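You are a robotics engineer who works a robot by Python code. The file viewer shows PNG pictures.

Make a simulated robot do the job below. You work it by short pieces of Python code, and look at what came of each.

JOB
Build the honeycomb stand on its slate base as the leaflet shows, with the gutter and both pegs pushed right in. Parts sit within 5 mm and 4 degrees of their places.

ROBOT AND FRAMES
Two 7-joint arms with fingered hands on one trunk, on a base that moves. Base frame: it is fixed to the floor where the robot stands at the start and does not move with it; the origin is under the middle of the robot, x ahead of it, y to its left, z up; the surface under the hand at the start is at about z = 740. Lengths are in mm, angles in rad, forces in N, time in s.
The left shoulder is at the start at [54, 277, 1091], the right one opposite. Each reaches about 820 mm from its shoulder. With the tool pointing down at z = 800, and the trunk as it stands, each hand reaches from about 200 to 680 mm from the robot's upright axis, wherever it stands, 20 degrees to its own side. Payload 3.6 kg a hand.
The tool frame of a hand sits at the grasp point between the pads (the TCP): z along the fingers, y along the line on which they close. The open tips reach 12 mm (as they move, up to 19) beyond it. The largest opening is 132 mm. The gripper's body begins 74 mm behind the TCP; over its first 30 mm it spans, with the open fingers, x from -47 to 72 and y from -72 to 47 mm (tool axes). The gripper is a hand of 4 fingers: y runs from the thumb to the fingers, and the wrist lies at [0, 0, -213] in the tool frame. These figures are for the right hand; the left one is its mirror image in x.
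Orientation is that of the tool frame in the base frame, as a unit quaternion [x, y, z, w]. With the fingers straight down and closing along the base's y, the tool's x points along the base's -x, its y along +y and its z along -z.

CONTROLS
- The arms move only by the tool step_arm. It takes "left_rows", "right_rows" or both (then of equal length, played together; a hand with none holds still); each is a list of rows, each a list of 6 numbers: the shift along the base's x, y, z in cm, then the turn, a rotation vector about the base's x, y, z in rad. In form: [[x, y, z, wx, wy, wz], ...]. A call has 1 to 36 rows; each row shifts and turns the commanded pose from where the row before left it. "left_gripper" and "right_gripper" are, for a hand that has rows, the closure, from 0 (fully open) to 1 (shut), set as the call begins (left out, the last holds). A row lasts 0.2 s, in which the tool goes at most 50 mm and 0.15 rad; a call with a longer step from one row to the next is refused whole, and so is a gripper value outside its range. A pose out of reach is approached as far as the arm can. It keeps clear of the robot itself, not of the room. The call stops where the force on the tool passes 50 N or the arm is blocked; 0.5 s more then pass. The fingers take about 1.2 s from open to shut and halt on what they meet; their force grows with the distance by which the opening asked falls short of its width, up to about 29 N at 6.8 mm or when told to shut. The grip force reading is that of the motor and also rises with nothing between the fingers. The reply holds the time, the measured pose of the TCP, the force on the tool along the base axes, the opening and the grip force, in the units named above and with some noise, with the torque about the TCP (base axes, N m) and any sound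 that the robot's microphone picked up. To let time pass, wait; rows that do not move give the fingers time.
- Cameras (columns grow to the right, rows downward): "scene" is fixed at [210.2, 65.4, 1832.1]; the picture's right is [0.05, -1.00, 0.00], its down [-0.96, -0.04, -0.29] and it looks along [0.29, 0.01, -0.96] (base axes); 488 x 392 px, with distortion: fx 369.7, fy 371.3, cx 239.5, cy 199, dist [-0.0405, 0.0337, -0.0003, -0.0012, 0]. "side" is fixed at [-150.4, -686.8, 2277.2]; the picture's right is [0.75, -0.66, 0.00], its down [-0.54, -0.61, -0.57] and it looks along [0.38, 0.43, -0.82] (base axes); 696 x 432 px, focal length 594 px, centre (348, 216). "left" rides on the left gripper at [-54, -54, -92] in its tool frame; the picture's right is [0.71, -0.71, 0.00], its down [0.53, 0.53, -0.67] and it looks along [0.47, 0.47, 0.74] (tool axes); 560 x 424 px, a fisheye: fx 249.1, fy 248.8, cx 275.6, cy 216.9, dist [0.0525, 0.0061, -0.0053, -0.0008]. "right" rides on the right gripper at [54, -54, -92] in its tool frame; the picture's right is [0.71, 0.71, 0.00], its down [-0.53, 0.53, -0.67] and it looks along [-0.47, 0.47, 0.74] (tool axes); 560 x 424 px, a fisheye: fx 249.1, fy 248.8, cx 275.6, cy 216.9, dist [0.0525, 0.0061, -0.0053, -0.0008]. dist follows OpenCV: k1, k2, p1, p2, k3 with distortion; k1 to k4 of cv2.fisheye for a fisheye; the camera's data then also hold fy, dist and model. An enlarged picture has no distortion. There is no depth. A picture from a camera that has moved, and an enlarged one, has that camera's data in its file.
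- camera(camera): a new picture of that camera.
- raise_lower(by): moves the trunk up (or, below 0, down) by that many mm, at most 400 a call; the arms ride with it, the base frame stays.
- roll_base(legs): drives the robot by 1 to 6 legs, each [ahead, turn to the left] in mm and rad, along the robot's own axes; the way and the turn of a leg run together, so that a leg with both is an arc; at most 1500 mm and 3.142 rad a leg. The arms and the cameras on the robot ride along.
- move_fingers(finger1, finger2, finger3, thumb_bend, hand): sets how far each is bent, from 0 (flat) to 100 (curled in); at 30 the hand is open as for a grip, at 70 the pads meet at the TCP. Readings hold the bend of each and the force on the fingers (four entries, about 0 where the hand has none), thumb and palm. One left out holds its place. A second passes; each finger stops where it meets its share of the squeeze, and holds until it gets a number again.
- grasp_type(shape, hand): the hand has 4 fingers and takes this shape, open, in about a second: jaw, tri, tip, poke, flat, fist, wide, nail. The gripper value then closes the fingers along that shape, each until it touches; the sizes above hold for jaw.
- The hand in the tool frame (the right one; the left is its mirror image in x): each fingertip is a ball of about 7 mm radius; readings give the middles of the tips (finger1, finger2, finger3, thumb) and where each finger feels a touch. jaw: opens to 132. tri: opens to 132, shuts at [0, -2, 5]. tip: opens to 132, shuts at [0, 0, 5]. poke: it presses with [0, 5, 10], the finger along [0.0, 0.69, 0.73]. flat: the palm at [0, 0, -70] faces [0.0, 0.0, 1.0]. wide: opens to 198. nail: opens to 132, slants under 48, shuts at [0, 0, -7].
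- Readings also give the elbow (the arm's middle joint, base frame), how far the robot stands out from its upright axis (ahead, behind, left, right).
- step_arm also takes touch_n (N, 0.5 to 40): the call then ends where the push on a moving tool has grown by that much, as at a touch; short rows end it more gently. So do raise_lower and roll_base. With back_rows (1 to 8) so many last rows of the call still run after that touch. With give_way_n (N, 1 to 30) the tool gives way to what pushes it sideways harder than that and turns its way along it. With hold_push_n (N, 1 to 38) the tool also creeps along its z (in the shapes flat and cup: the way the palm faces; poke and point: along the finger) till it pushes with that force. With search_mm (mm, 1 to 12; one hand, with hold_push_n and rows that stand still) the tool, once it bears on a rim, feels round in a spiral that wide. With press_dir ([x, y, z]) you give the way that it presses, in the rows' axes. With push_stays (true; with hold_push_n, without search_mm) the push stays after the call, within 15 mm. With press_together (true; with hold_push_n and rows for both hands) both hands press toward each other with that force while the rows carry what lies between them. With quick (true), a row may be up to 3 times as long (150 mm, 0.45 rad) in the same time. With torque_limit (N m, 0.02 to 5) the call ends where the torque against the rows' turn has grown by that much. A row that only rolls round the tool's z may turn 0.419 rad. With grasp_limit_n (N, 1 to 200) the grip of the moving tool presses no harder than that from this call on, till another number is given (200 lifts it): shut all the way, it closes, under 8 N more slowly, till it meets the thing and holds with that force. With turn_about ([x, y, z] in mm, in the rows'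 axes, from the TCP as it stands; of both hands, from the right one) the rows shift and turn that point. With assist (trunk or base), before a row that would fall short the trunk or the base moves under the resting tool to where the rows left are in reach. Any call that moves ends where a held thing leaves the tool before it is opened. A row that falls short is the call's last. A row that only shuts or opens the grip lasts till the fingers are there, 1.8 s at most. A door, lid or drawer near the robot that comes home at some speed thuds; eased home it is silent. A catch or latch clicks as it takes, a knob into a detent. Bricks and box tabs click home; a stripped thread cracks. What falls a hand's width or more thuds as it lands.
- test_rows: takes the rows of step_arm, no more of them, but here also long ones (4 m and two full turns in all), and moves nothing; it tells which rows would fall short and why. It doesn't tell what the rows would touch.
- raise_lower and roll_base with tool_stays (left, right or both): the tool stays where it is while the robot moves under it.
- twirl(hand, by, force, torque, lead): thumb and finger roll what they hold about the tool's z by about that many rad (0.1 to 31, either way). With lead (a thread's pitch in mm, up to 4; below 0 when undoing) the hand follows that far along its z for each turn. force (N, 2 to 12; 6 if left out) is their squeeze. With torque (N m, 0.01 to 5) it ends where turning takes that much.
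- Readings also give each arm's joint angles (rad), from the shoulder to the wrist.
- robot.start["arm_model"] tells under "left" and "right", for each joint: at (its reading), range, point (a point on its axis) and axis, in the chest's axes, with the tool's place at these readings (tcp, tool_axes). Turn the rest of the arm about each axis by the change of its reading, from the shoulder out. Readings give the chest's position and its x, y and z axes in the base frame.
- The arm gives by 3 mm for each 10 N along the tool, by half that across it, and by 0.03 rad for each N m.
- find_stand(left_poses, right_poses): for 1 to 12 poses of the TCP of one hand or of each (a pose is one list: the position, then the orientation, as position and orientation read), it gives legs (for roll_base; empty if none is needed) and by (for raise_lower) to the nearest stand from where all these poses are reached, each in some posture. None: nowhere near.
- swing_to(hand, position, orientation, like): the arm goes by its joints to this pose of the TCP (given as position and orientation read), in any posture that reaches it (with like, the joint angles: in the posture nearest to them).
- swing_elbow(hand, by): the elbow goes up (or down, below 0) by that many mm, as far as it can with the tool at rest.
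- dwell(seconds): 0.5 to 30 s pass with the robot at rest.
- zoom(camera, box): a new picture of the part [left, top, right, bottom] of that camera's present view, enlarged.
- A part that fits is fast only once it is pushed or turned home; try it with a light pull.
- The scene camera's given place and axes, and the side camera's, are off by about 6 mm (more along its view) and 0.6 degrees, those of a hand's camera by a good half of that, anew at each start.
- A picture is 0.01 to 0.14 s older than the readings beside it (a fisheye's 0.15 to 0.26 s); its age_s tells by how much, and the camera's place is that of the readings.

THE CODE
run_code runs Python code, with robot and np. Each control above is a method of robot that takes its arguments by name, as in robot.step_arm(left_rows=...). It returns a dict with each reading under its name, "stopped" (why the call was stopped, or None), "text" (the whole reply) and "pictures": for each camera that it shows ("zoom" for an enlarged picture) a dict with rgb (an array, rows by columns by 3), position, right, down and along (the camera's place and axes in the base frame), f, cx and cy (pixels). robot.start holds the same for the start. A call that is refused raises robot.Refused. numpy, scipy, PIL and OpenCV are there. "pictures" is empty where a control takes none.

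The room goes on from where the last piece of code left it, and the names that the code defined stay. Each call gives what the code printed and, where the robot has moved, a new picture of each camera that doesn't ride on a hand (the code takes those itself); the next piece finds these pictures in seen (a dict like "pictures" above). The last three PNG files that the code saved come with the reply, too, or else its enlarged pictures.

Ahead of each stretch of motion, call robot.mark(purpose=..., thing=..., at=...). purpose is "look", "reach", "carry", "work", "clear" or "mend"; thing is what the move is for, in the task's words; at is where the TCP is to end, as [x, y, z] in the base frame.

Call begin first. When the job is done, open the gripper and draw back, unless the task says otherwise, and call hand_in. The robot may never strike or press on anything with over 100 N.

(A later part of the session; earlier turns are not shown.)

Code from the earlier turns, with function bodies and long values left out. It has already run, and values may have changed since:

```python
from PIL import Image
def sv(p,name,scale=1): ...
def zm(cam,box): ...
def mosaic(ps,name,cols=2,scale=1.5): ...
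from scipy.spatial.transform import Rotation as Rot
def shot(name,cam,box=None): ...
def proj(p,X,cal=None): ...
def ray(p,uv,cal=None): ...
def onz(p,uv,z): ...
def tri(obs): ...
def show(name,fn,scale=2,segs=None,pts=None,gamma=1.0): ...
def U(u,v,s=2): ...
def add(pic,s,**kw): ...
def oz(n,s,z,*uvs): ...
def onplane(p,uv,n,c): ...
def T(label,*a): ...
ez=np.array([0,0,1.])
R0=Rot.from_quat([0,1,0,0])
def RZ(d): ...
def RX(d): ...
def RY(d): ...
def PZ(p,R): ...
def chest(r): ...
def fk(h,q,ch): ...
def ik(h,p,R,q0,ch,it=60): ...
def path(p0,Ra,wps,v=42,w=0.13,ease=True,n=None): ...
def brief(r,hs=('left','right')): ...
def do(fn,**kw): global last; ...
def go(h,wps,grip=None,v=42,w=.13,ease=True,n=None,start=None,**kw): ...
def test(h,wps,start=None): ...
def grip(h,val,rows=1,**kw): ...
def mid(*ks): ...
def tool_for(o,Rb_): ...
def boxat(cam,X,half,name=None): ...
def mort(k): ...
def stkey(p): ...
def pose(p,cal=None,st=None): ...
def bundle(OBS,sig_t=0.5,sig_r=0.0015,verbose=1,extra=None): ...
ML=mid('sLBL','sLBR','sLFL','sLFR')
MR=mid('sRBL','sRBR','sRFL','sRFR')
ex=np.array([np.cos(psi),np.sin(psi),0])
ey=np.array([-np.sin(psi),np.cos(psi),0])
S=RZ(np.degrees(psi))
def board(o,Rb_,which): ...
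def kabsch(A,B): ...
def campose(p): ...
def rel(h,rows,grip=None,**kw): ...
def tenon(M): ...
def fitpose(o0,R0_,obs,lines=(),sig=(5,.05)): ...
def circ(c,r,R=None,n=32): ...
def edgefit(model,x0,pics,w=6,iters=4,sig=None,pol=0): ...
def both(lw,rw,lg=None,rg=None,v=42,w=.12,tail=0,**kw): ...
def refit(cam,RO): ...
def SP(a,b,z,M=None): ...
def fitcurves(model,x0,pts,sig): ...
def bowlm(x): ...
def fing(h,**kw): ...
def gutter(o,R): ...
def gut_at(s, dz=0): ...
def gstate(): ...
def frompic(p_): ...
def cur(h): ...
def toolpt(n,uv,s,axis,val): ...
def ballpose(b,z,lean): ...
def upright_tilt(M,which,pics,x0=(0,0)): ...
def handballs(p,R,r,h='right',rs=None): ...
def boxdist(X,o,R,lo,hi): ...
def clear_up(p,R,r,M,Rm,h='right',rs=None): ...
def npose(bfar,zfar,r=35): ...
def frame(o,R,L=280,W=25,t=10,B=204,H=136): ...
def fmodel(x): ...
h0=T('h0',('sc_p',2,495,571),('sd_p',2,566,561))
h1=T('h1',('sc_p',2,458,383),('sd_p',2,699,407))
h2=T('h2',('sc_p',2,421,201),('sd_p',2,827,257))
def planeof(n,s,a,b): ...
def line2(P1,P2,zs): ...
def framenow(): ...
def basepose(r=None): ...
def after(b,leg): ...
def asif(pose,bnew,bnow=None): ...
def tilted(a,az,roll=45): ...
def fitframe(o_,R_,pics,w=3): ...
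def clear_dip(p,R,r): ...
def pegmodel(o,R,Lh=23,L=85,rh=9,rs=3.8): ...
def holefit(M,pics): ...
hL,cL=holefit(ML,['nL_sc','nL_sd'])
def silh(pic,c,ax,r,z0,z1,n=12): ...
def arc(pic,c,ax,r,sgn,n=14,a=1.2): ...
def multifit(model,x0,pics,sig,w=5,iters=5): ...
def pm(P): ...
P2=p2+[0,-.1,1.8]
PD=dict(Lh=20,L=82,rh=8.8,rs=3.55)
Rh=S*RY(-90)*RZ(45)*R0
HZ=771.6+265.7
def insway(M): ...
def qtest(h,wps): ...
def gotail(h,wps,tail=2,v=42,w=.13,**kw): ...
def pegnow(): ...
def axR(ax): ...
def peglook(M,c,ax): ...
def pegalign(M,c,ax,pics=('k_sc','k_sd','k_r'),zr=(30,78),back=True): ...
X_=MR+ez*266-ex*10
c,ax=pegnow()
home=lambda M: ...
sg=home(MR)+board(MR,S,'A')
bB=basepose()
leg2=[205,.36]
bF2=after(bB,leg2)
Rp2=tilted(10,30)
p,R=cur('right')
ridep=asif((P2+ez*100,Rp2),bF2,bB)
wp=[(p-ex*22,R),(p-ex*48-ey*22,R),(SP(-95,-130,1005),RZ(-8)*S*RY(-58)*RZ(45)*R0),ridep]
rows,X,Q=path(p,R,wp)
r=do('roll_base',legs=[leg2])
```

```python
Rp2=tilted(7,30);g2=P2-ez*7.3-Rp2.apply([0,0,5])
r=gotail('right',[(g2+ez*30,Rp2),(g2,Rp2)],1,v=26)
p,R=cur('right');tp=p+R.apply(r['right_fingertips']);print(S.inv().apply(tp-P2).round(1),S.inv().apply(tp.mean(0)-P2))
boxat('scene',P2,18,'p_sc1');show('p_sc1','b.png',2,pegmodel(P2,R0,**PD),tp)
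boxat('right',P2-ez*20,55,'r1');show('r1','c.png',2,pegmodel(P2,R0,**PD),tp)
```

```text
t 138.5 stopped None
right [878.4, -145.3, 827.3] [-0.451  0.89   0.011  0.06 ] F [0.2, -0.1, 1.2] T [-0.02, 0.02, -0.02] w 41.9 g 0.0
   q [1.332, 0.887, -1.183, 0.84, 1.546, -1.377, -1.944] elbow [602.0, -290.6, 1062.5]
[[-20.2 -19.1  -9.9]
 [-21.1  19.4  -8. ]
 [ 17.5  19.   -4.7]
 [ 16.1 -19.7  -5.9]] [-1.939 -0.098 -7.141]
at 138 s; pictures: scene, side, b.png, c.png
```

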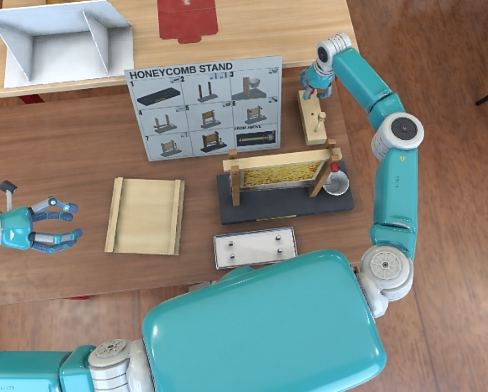

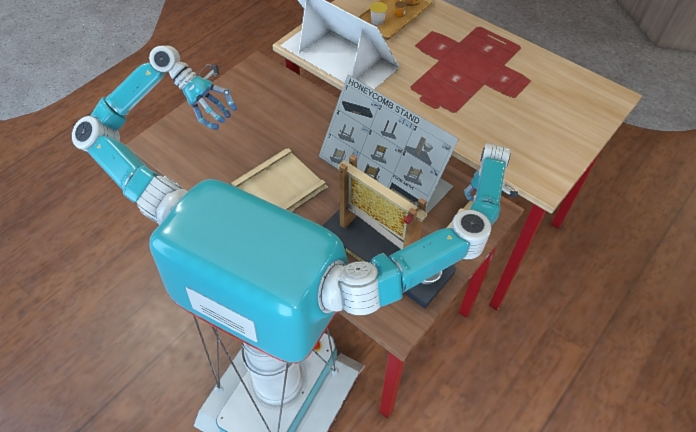

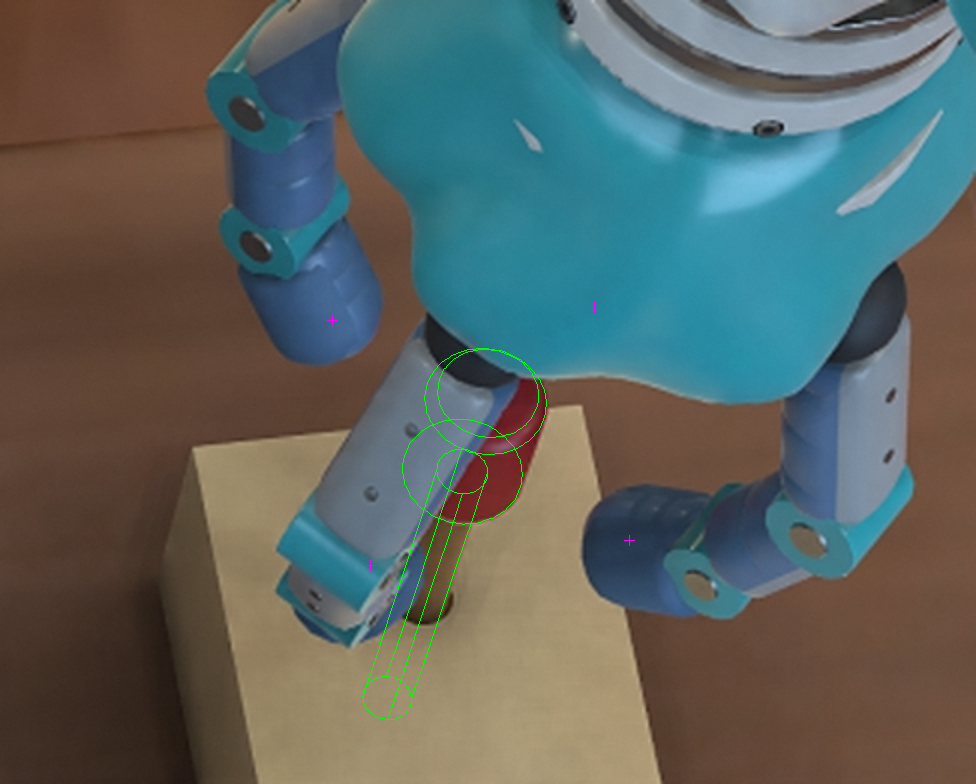

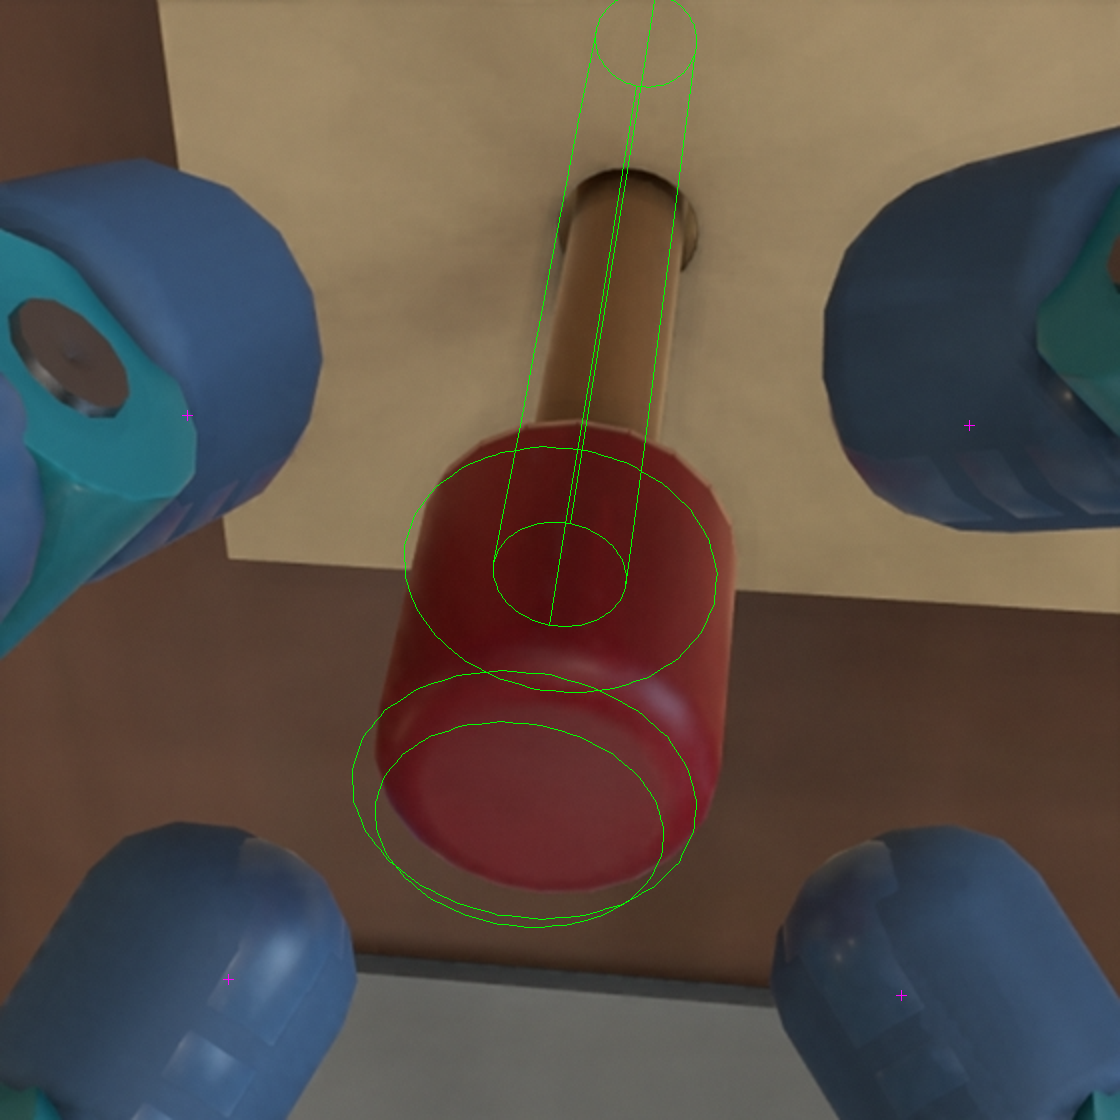

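```python
r=rel('right',[ex*.7-ez*.5]+[[0,0,0]]*3,grip=1.0,grasp_limit_n=20)
p,R=cur('right');tp=p+R.apply(r['right_fingertips']);print(S.inv().apply(tp-P2).round(1),r['right_finger forces'],r.get('right_touch'))
boxat('right',P2-ez*20,55,'r1');show('r1','c.png',2,pegmodel(P2,R0,**PD),tp)
ff=np.array(r['right_finger forces'])[[0,1,2,4]]
if ff.min()>10 and 12<r['right_gripper_width']<17 and np.linalg.norm(r['right_wrist_force'])<4:
    robot.mark(purpose='carry',thing='second red peg',at=[float(v) for v in SP(-45,0,HZ,ML)])
    r=rel('right',[ez*4,ez*8,ez*10,ez*12,ez*20,ez*32,ez*34,ez*18])
    print(r['right_finger forces'],r.get('right_touch'))
    p,R=cur('right')
    boxat('scene',p-ez*70,32,'k_sc');boxat('side',p-ez*70,36,'k_sd');boxat('right',p-ez*40,55,'k_r')
    sg=pegmodel(p+R.apply([0,0,5])+ez*8.5,R0,**PD)
    mosaic([show('k_sc',None,1.6,sg,[h0,h1,h2]),show('k_sd',None,1.4,sg,[h0,h1,h2])],'a.png',2,1);show('k_r','b.png',2,sg)
```

```text
t 141.0 stopped None
right [878.6, -144.1, 827.4] [-0.451  0.89   0.012  0.059] F [-0.2, 0.2, 0.0] T [-0.02, 0.01, 0.02] w 15.3 g 20.6
   q [1.333, 0.883, -1.183, 0.831, 1.548, -1.379, -1.948] elbow [598.0, -287.9, 1061.7]
[[-11.  -10.9  -8.5]
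 [ -9.7   8.4  -6.7]
 [  7.    6.7  -6.2]
 [  7.8 -10.1  -6.6]] [17.4, 17.9, 18.4, 0.0, 17.6, 0.0] [[9.9, -0.8, 5.2], [-0.3, 9.1, 4.7], [-8.3, -0.1, 4.8], [0.1, -8.8, 4.0]]
t 143.0 stopped None
right [879.2, -145.3, 966.2] [-0.451  0.89   0.012  0.06 ] F [1.3, 0.3, 0.3] T [0.0, 0.01, 0.04] w 15.4 g 20.5
   q [1.56, 0.929, -1.161, 0.775, 1.58, -1.62, -1.976] elbow [602.8, -278.7, 1132.0]
[17.5, 17.8, 18.8, 0.0, 17.8, 0.0] [[10.2, 0.0, 5.6], [-0.1, 9.3, 4.7], [-8.2, -0.4, 3.4], [0.0, -8.8, 4.4]]
at 143 s; pictures: scene, side, c.png, a.png, b.png
```

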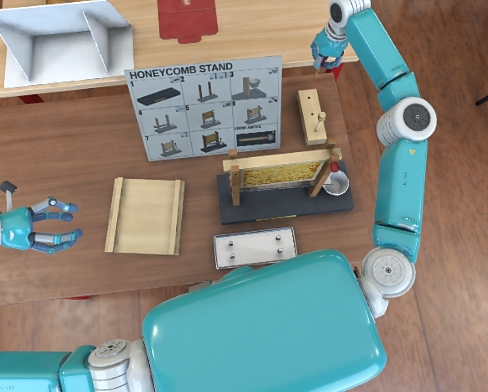

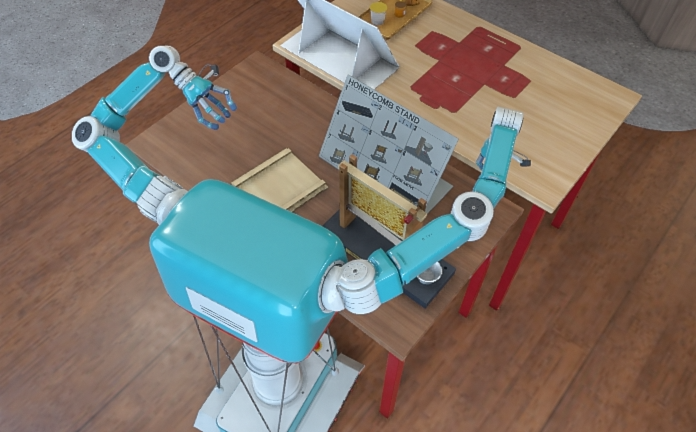

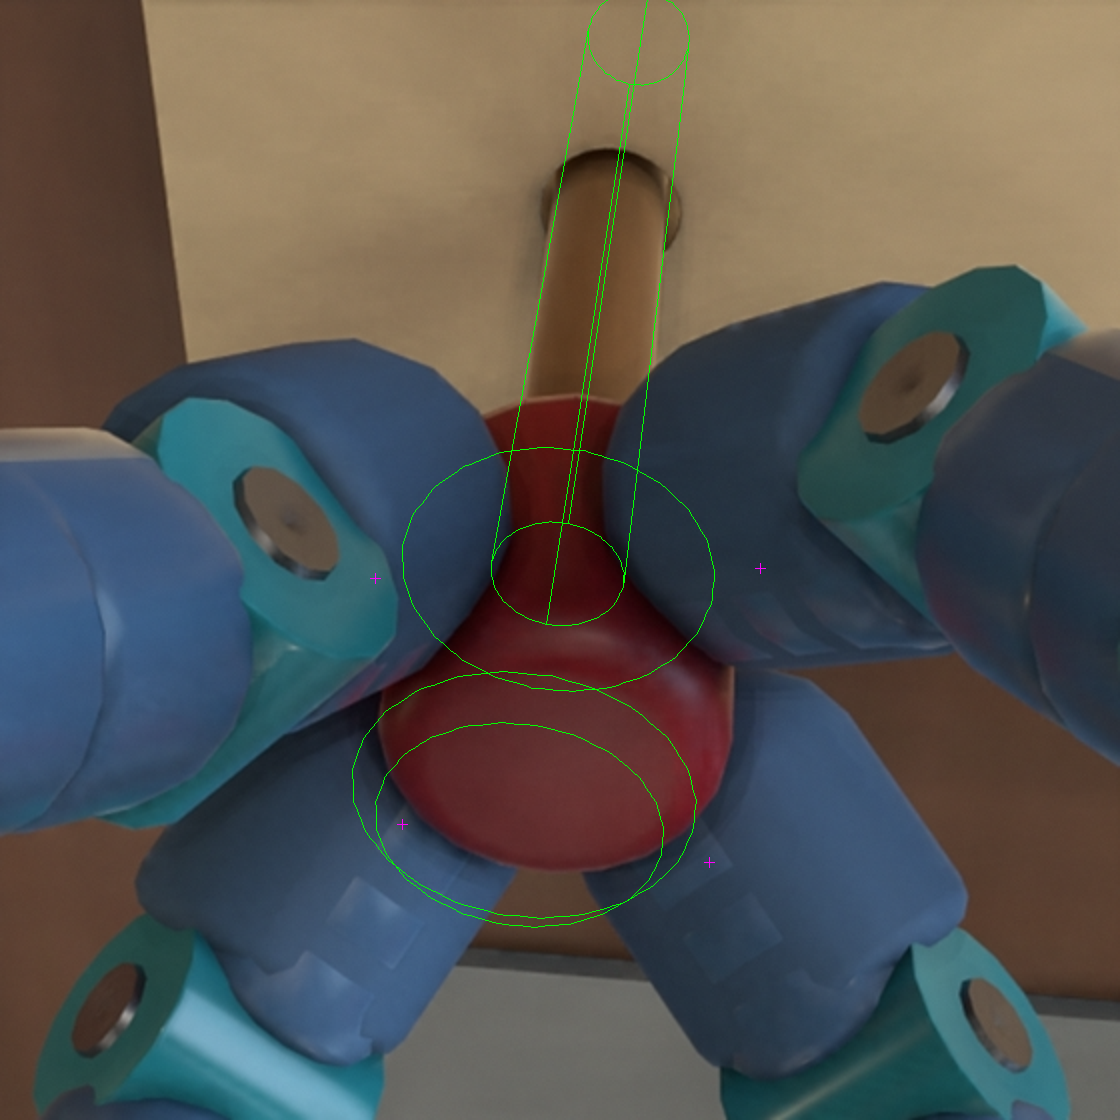

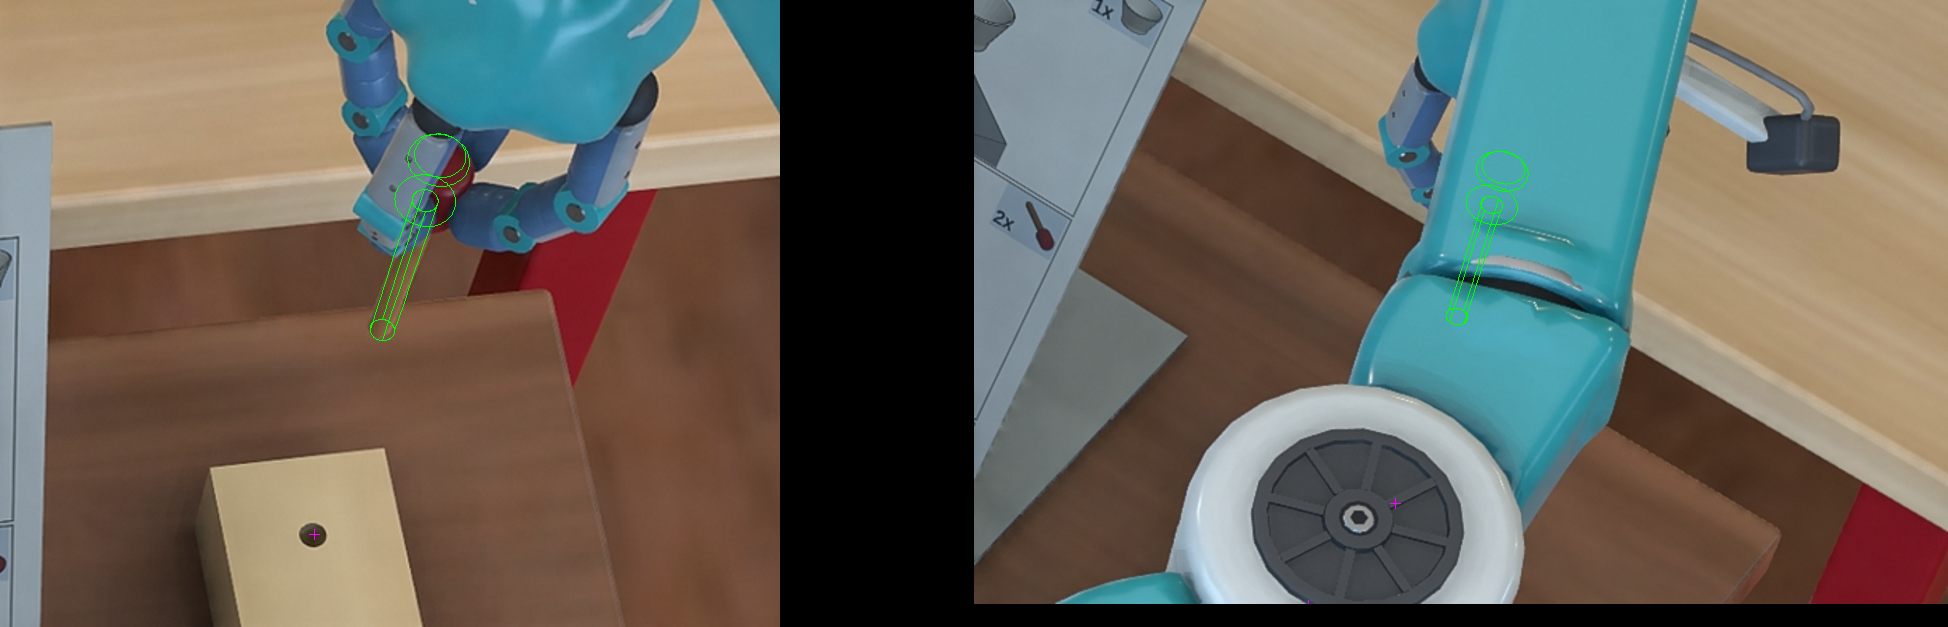

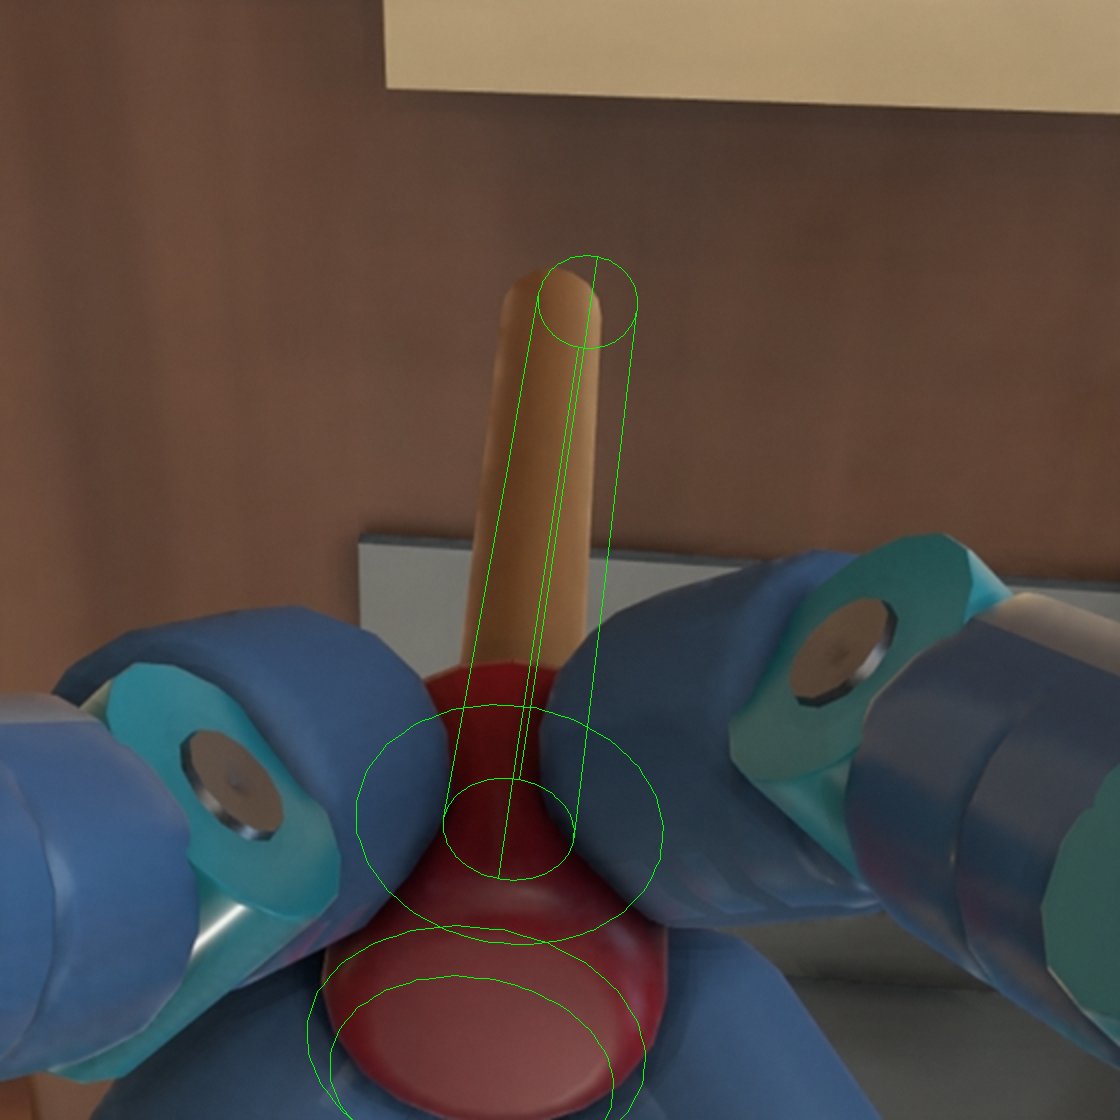

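```python
p,R=cur('right');a0=R.inv().apply(-ez);pax=.56*a0+.44*np.array([0,0,1.]);pax/=np.linalg.norm(pax);pin=np.array([0,0,5.])-pax*6;print(pax)
bN=basepose();legb=[-210,-float(bN[2])]
Rins=Rot.align_vectors([ex],[Rh.apply(pax)])[0]*Rh
def pegpose(a,M,dy=-.2,dz=265.9):
    """tool pose with the head's end at a along ex"""
    return (M+ex*a+ey*dy+ez*dz-Rins.apply(pin),Rins)
wp=[(SP(-100,-170,1000),S*RY(-30)*RZ(45)*R0),(SP(-135,-20,1035),S*RY(-55)*RZ(45)*R0),(SP(-135,140,1040),S*RY(-78)*RZ(45)*R0),pegpose(-123,ML)]
for b in(after(bN,legb),after(bN,legb)+[8,15,0]): print(b,qtest('right',[asif(w,b) for w in wp+[pegpose(-47,ML)]]))
```

```text
[0.066 0.018 0.998]
[-61.068 -29.789   0.   ] every row is in reach
[-53.068 -14.789   0.   ] every row is in reach
at 143 s; pictures: scene, side
```

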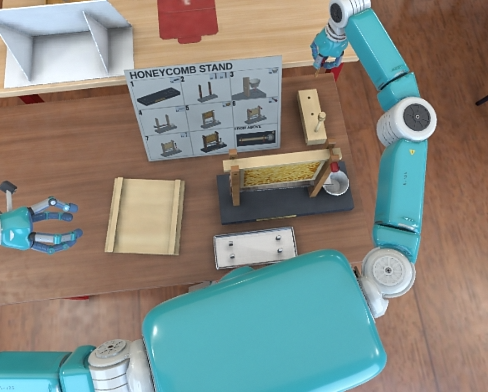

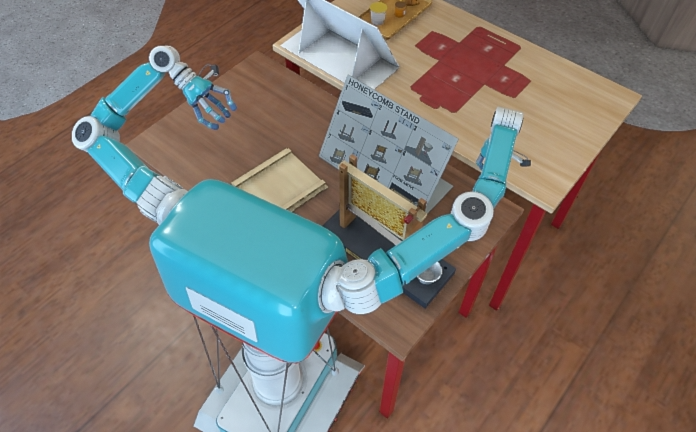

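```python
r=do('roll_base',legs=[legb]);brief(r);print(r['robot x, y, heading'],r['chest position'])
p,R=cur('right');rows,X,Q=path(p,R,wp)
tips=S.inv().apply(np.array([X[i]+Q[i].apply(pin+pax*82) for i in range(len(X))])-MR);print(tips.round(0).tolist())
near=tips[np.abs(tips[:,1])<50];tq=qtest('right',wp+[pegpose(-47,ML)]);print(tq)
if tq.startswith('every') and near[:,0].max()<-60 and tips[tips[:,1]>-50][:,0].max()<-37:
    r=gotail('right',wp,1)
    c,ax=pegnow();peglook(ML,c,ax);print(S.inv().apply(c-ML),S.inv().apply(c+ax*82-ML))
    sg=pegmodel(c,axR(ax),**PD)+cL
    mosaic([show('k_sc',None,2,sg),show('k_sd',None,1.4,sg)],'a.png',2,1);show('k_r','b.png',2,sg)
```

```text
t 145.3 stopped None
left [286.9, 282.1, 1088.7] [-0.314  0.832 -0.417 -0.188] F [-0.6, 0.4, -0.2] T [0.05, 0.01, -0.02] w 55.9 g 0.1
   q [0.536, 1.45, 0.084, 1.909, -0.663, 1.531, -0.08] elbow [72.8, 562.9, 1063.0]
right [571.7, -423.3, 966.3] [-0.285  0.957  0.001  0.059] F [-0.9, -0.3, 0.1] T [-0.01, -0.03, 0.01] w 15.3 g 20.0
   q [1.56, 0.929, -1.159, 0.775, 1.58, -1.621, -1.976] elbow [260.4, -448.1, 1130.4]
[-61.0, -21.4, -0.001] [-48.5, -20.8, 1073.3]
[[-40.0, -275.0, 113.0], [-42.0, -270.0, 116.0], [-48.0, -254.0, 123.0], [-54.0, -232.0, 133.0], [-59.0, -206.0, 143.0], [-63.0, -177.0, 154.0], [-66.0, -144.0, 168.0], [-70.0, -106.0, 185.0], [-72.0, -64.0, 201.0], [-71.0, -24.0, 213.0], [-69.0, 16.0, 222.0], [-67.0, 57.0, 231.0], [-63.0, 99.0, 239.0], [-57.0, 139.0, 248.0], [-49.0, 181.0, 256.0], [-43.0, 217.0, 264.0], [-41.0, 230.0, 266.0]]
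every row is in reach
t 149.2 stopped None
right [417.1, 63.8, 1038.0] [-0.322  0.605 -0.216  0.696] F [-0.3, 0.1, 0.0] T [-0.02, 0.01, 0.01] w 15.4 g 20.3
   q [1.66, 0.234, -1.501, 1.913, -0.082, -1.826, -0.581] elbow [298.2, -243.0, 1090.6]
[-121.683    0.286  265.837] [-39.684   0.259 266.132]
at 149 s; pictures: scene, side, a.png, b.png
```

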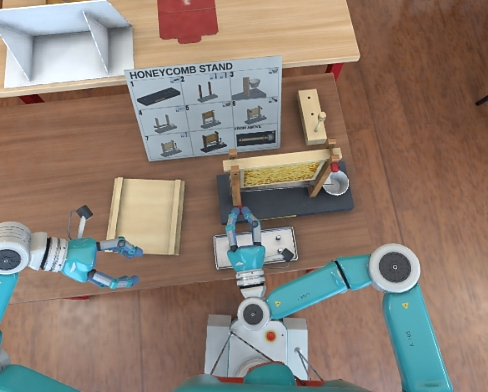

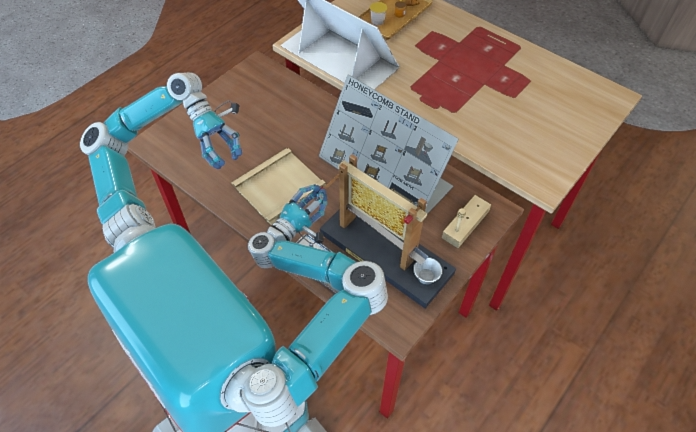

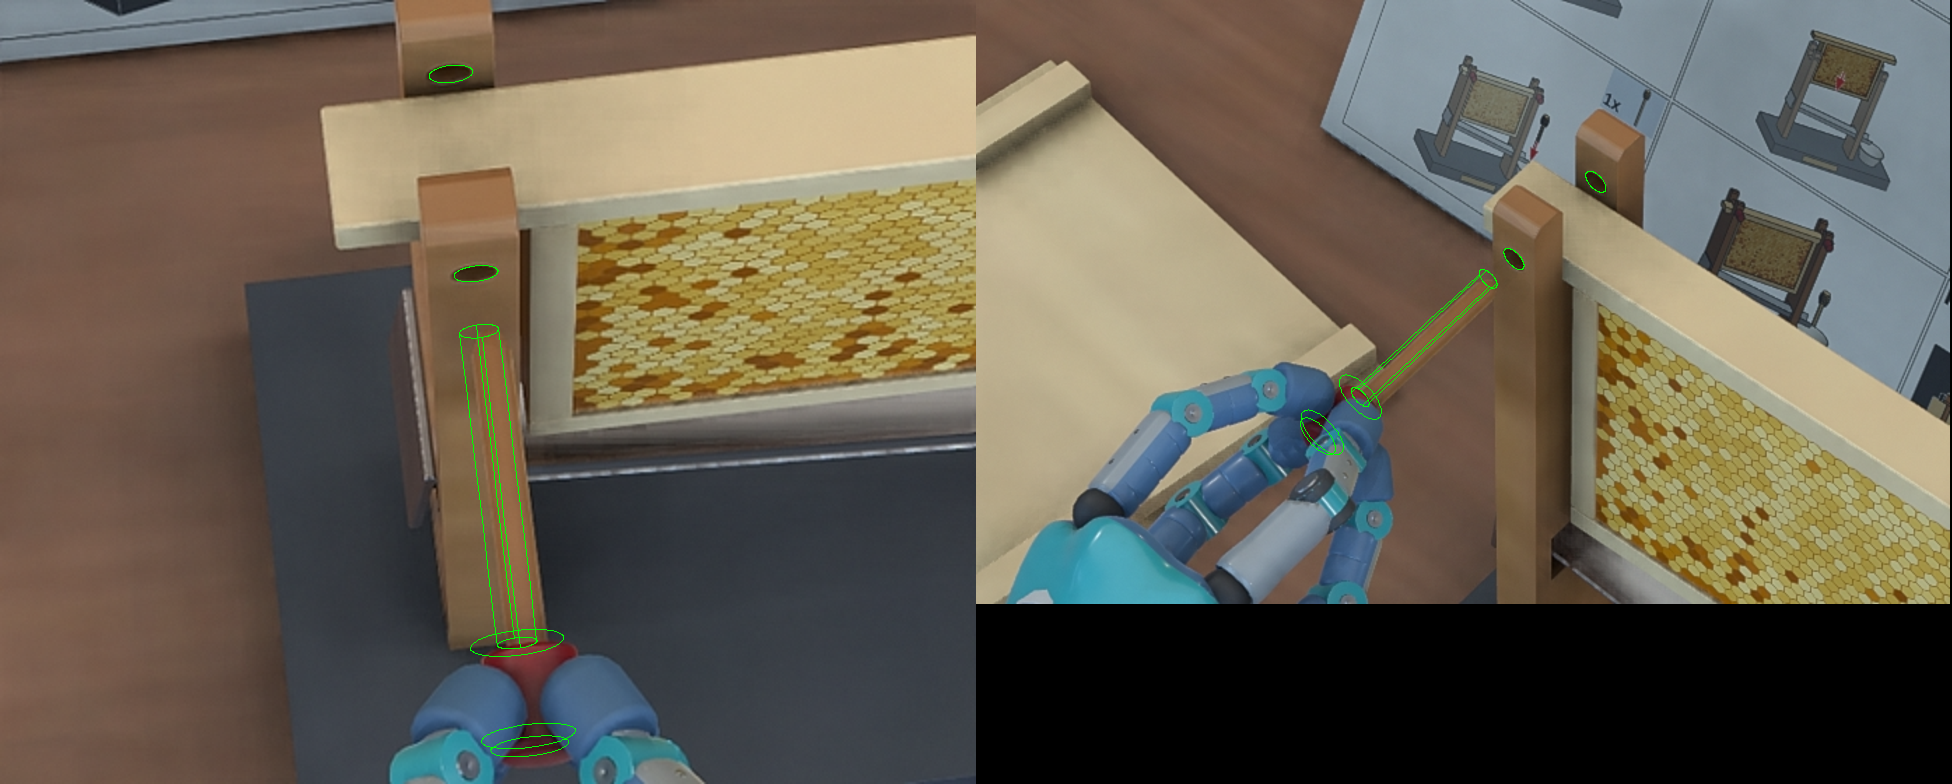

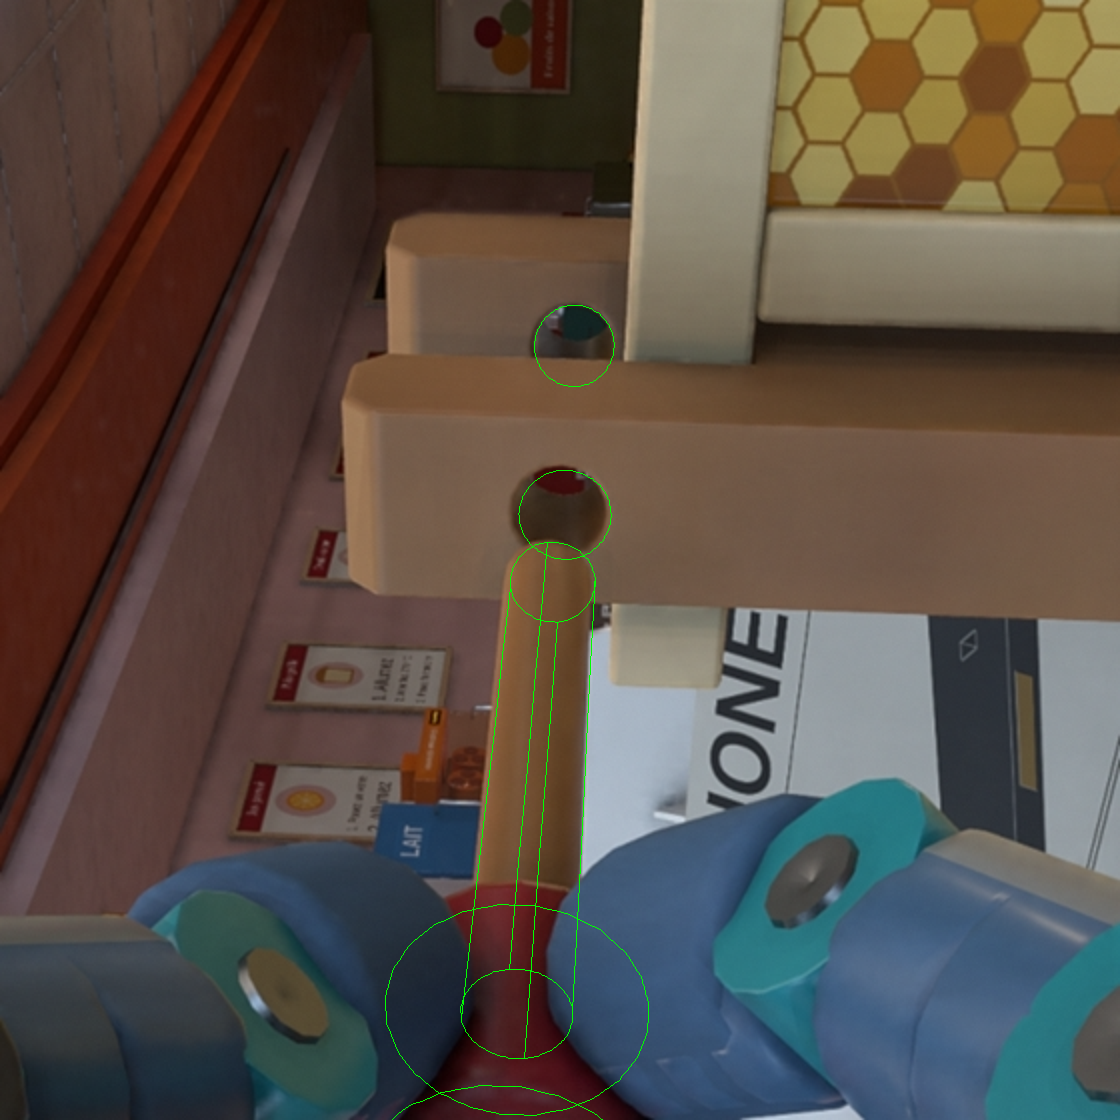

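```python
c2=c-ey*2.4-ex*2
f_,b_,sg=pegalign(ML,c2,ax,zr=(28,76))
mosaic([show('k_sc',None,2,sg['k_sc']),show('k_sd',None,1.4,sg['k_sd'])],'a.png',2,1);show('k_r','b.png',2,sg['k_r'])
im=show('k_sc',None,4)[400:1500,700:1300].astype(float);Image.fromarray(np.clip((im-60)*2,0,255).astype(np.uint8)).save('c.png')
```

```text
k_sc n [ 1.   -0.03] d [-1.84 -2.13] [0.45 0.35 3.73] [[-0.0, 266.07, 4.23], [0.2, 266.59, 4.25]]
k_sd n [0.89 0.46] d [-1.17 -1.01] [-0.35 -0.08  3.95] [[-0.34, 265.32, 4.25], [-0.39, 265.68, 4.23]]
k_r n [-0.04  1.  ] d [0.52 0.72] [-0.    0.34  3.74] [[-0.83, 266.2, 4.37], [-0.26, 266.52, 4.45]]
front [-1.72  0.52] res [ 0.1  -0.11  0.06] back [-1.86  0.78] res [ 0.24 -0.27  0.13]
at 149 s; pictures: a.png, b.png, c.png
```

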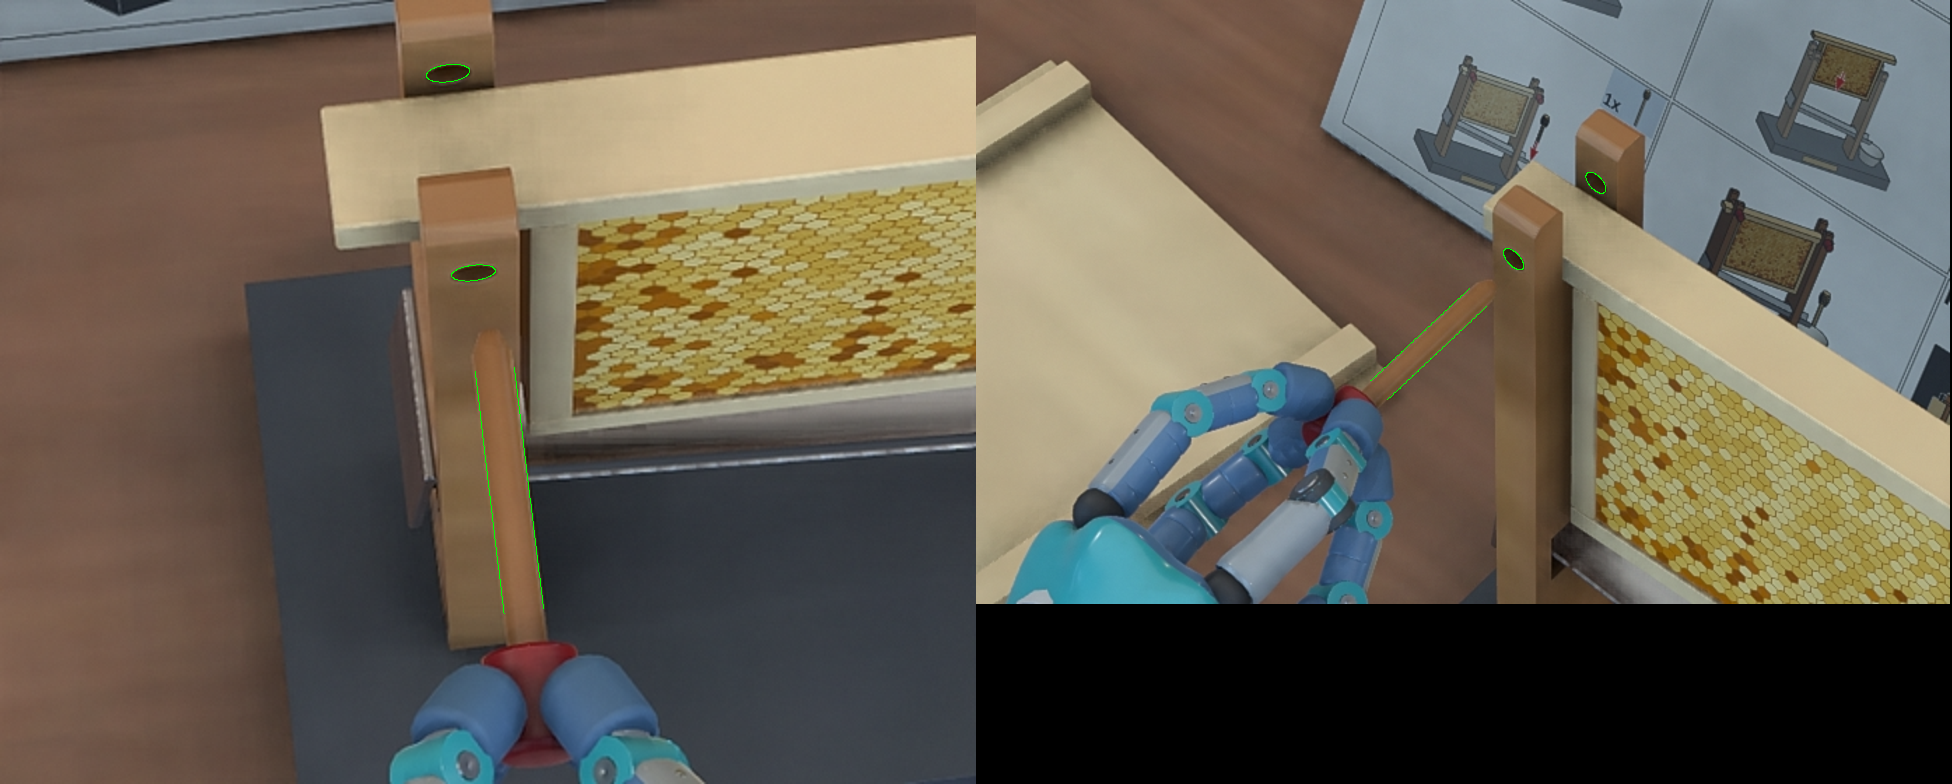

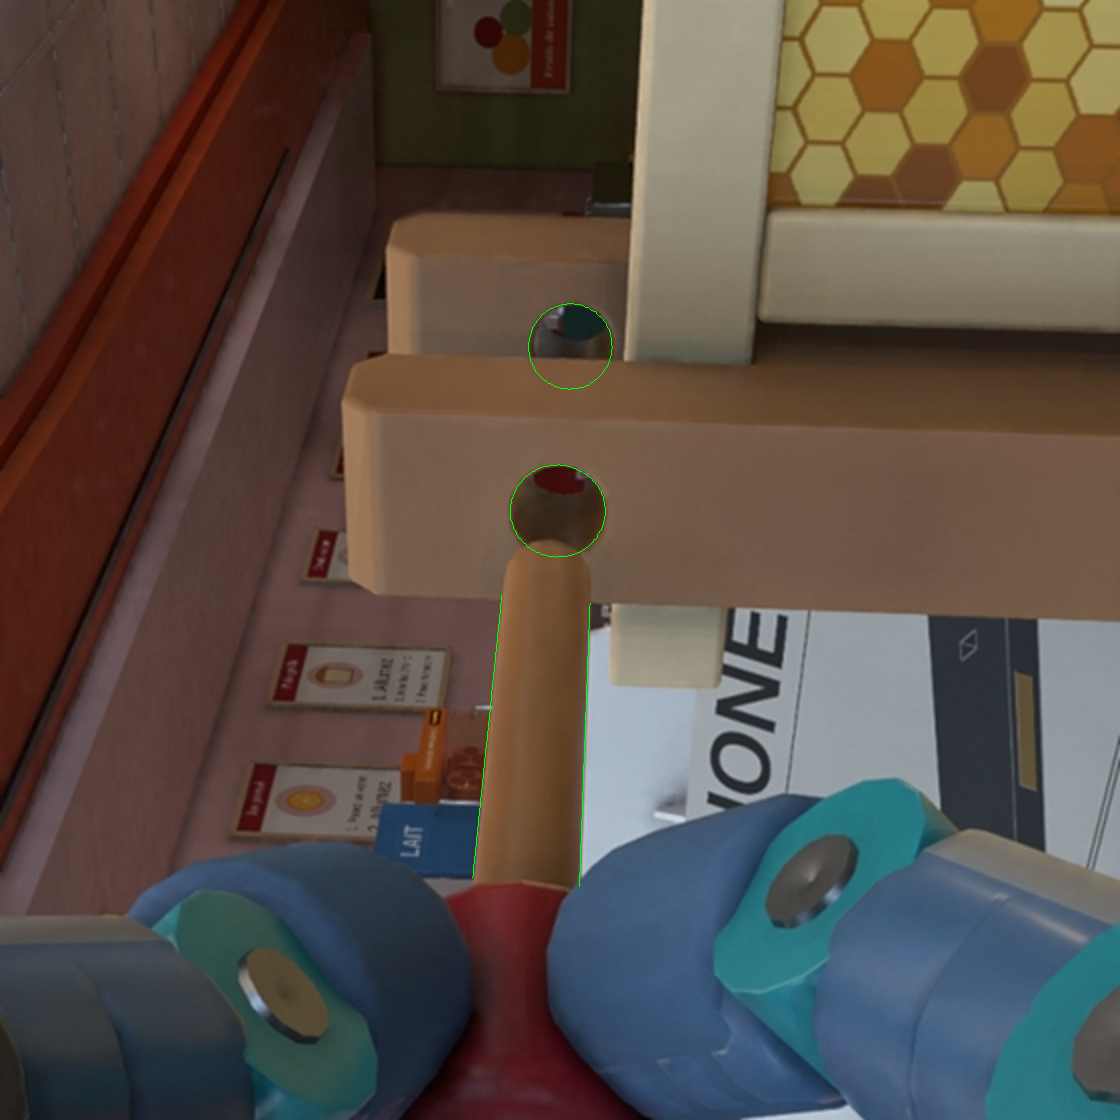

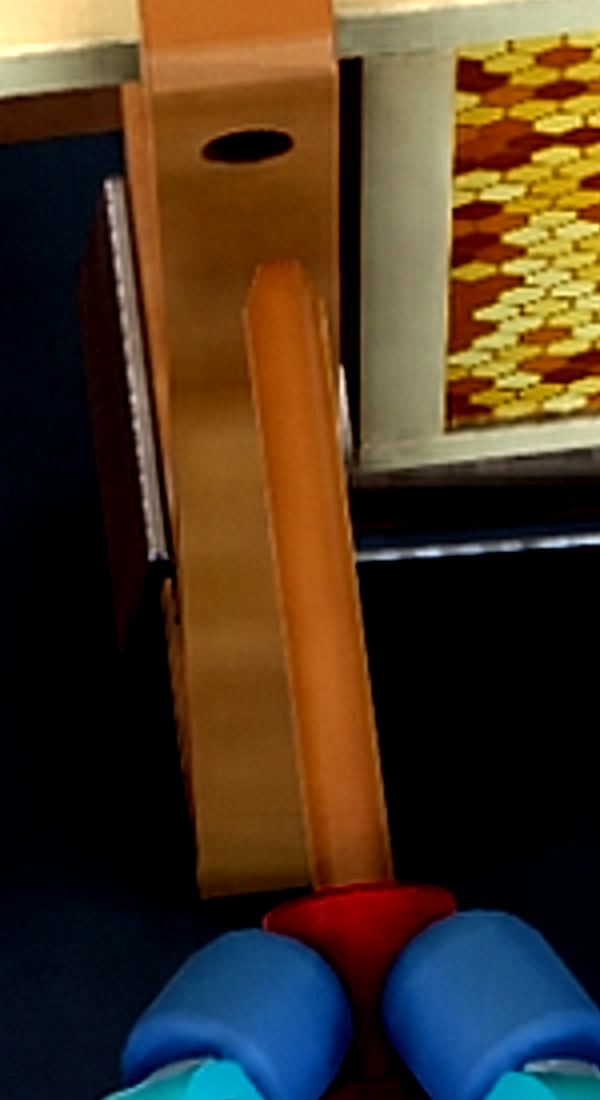

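```python
robot.mark(purpose='work',thing='second red peg',at=[float(v) for v in pegpose(-47.8,ML)[0]])
rows=[ex*3+ey*1.7-ez*.5,ex*4,ex*4,ex*3,ex*3,ex*4,ex*5,ex*5,ex*3,[0,0,0]]
r=rel('right',rows,touch_n=3)
c,ax=pegnow();print(S.inv().apply(c-ML),S.inv().apply(c+ax*82-ML))
X_=ML+ez*266-ex*30
boxat('scene',X_,32.7,'k_sc');boxat('side',X_,36,'k_sd');boxat('right',X_,60,'k_r')
f_,b_,sg=pegalign(ML,ML+ez*266-ex*90.4,ex,zr=(27,56))
sg=pegmodel(ML+ez*265.8-ex*90.4,axR(ex),**PD)+cL+board(ML,S,'B')
mosaic([show('k_sc',None,2,sg),show('k_sd',None,1.4,sg)],'a.png',2,1);show('k_r','b.png',2)
```

```text
t 151.7 stopped None
right [452.2, 70.1, 1036.0] [-0.322  0.605 -0.216  0.696] F [0.0, -0.7, 1.1] T [-0.01, 0.02, 0.0] w 15.2 g 19.7
   q [1.665, 0.243, -1.508, 1.799, -0.075, -1.703, -0.562] elbow [299.8, -243.2, 1094.1]
[-86.051   0.594 265.525] [ -4.051   0.426 265.731]
k_sc n [ 1.   -0.04] d [-0.28  0.82] [-1.14 -0.39  4.03] [[0.06, 266.12, 4.22], [0.04, 266.49, 4.25]]
k_sd n [0.89 0.46] d [0.22 0.41] [-0.86 -0.57  3.04] [[-0.6, 265.59, 4.28], [-0.39, 265.67, 4.25]]
k_r n [-0.02  1.  ] d [-0.4   1.27] [-0.08  0.4   3.83] [[-1.83, 266.9, 4.66], [-2.36, 266.1, 4.44]]
front [ 0.01 -0.23] res [ 0.29 -0.33  0.16] back [0.44 1.05] res [-0.42  0.47 -0.24]
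at 152 s; pictures: scene, side, a.png, b.png
```

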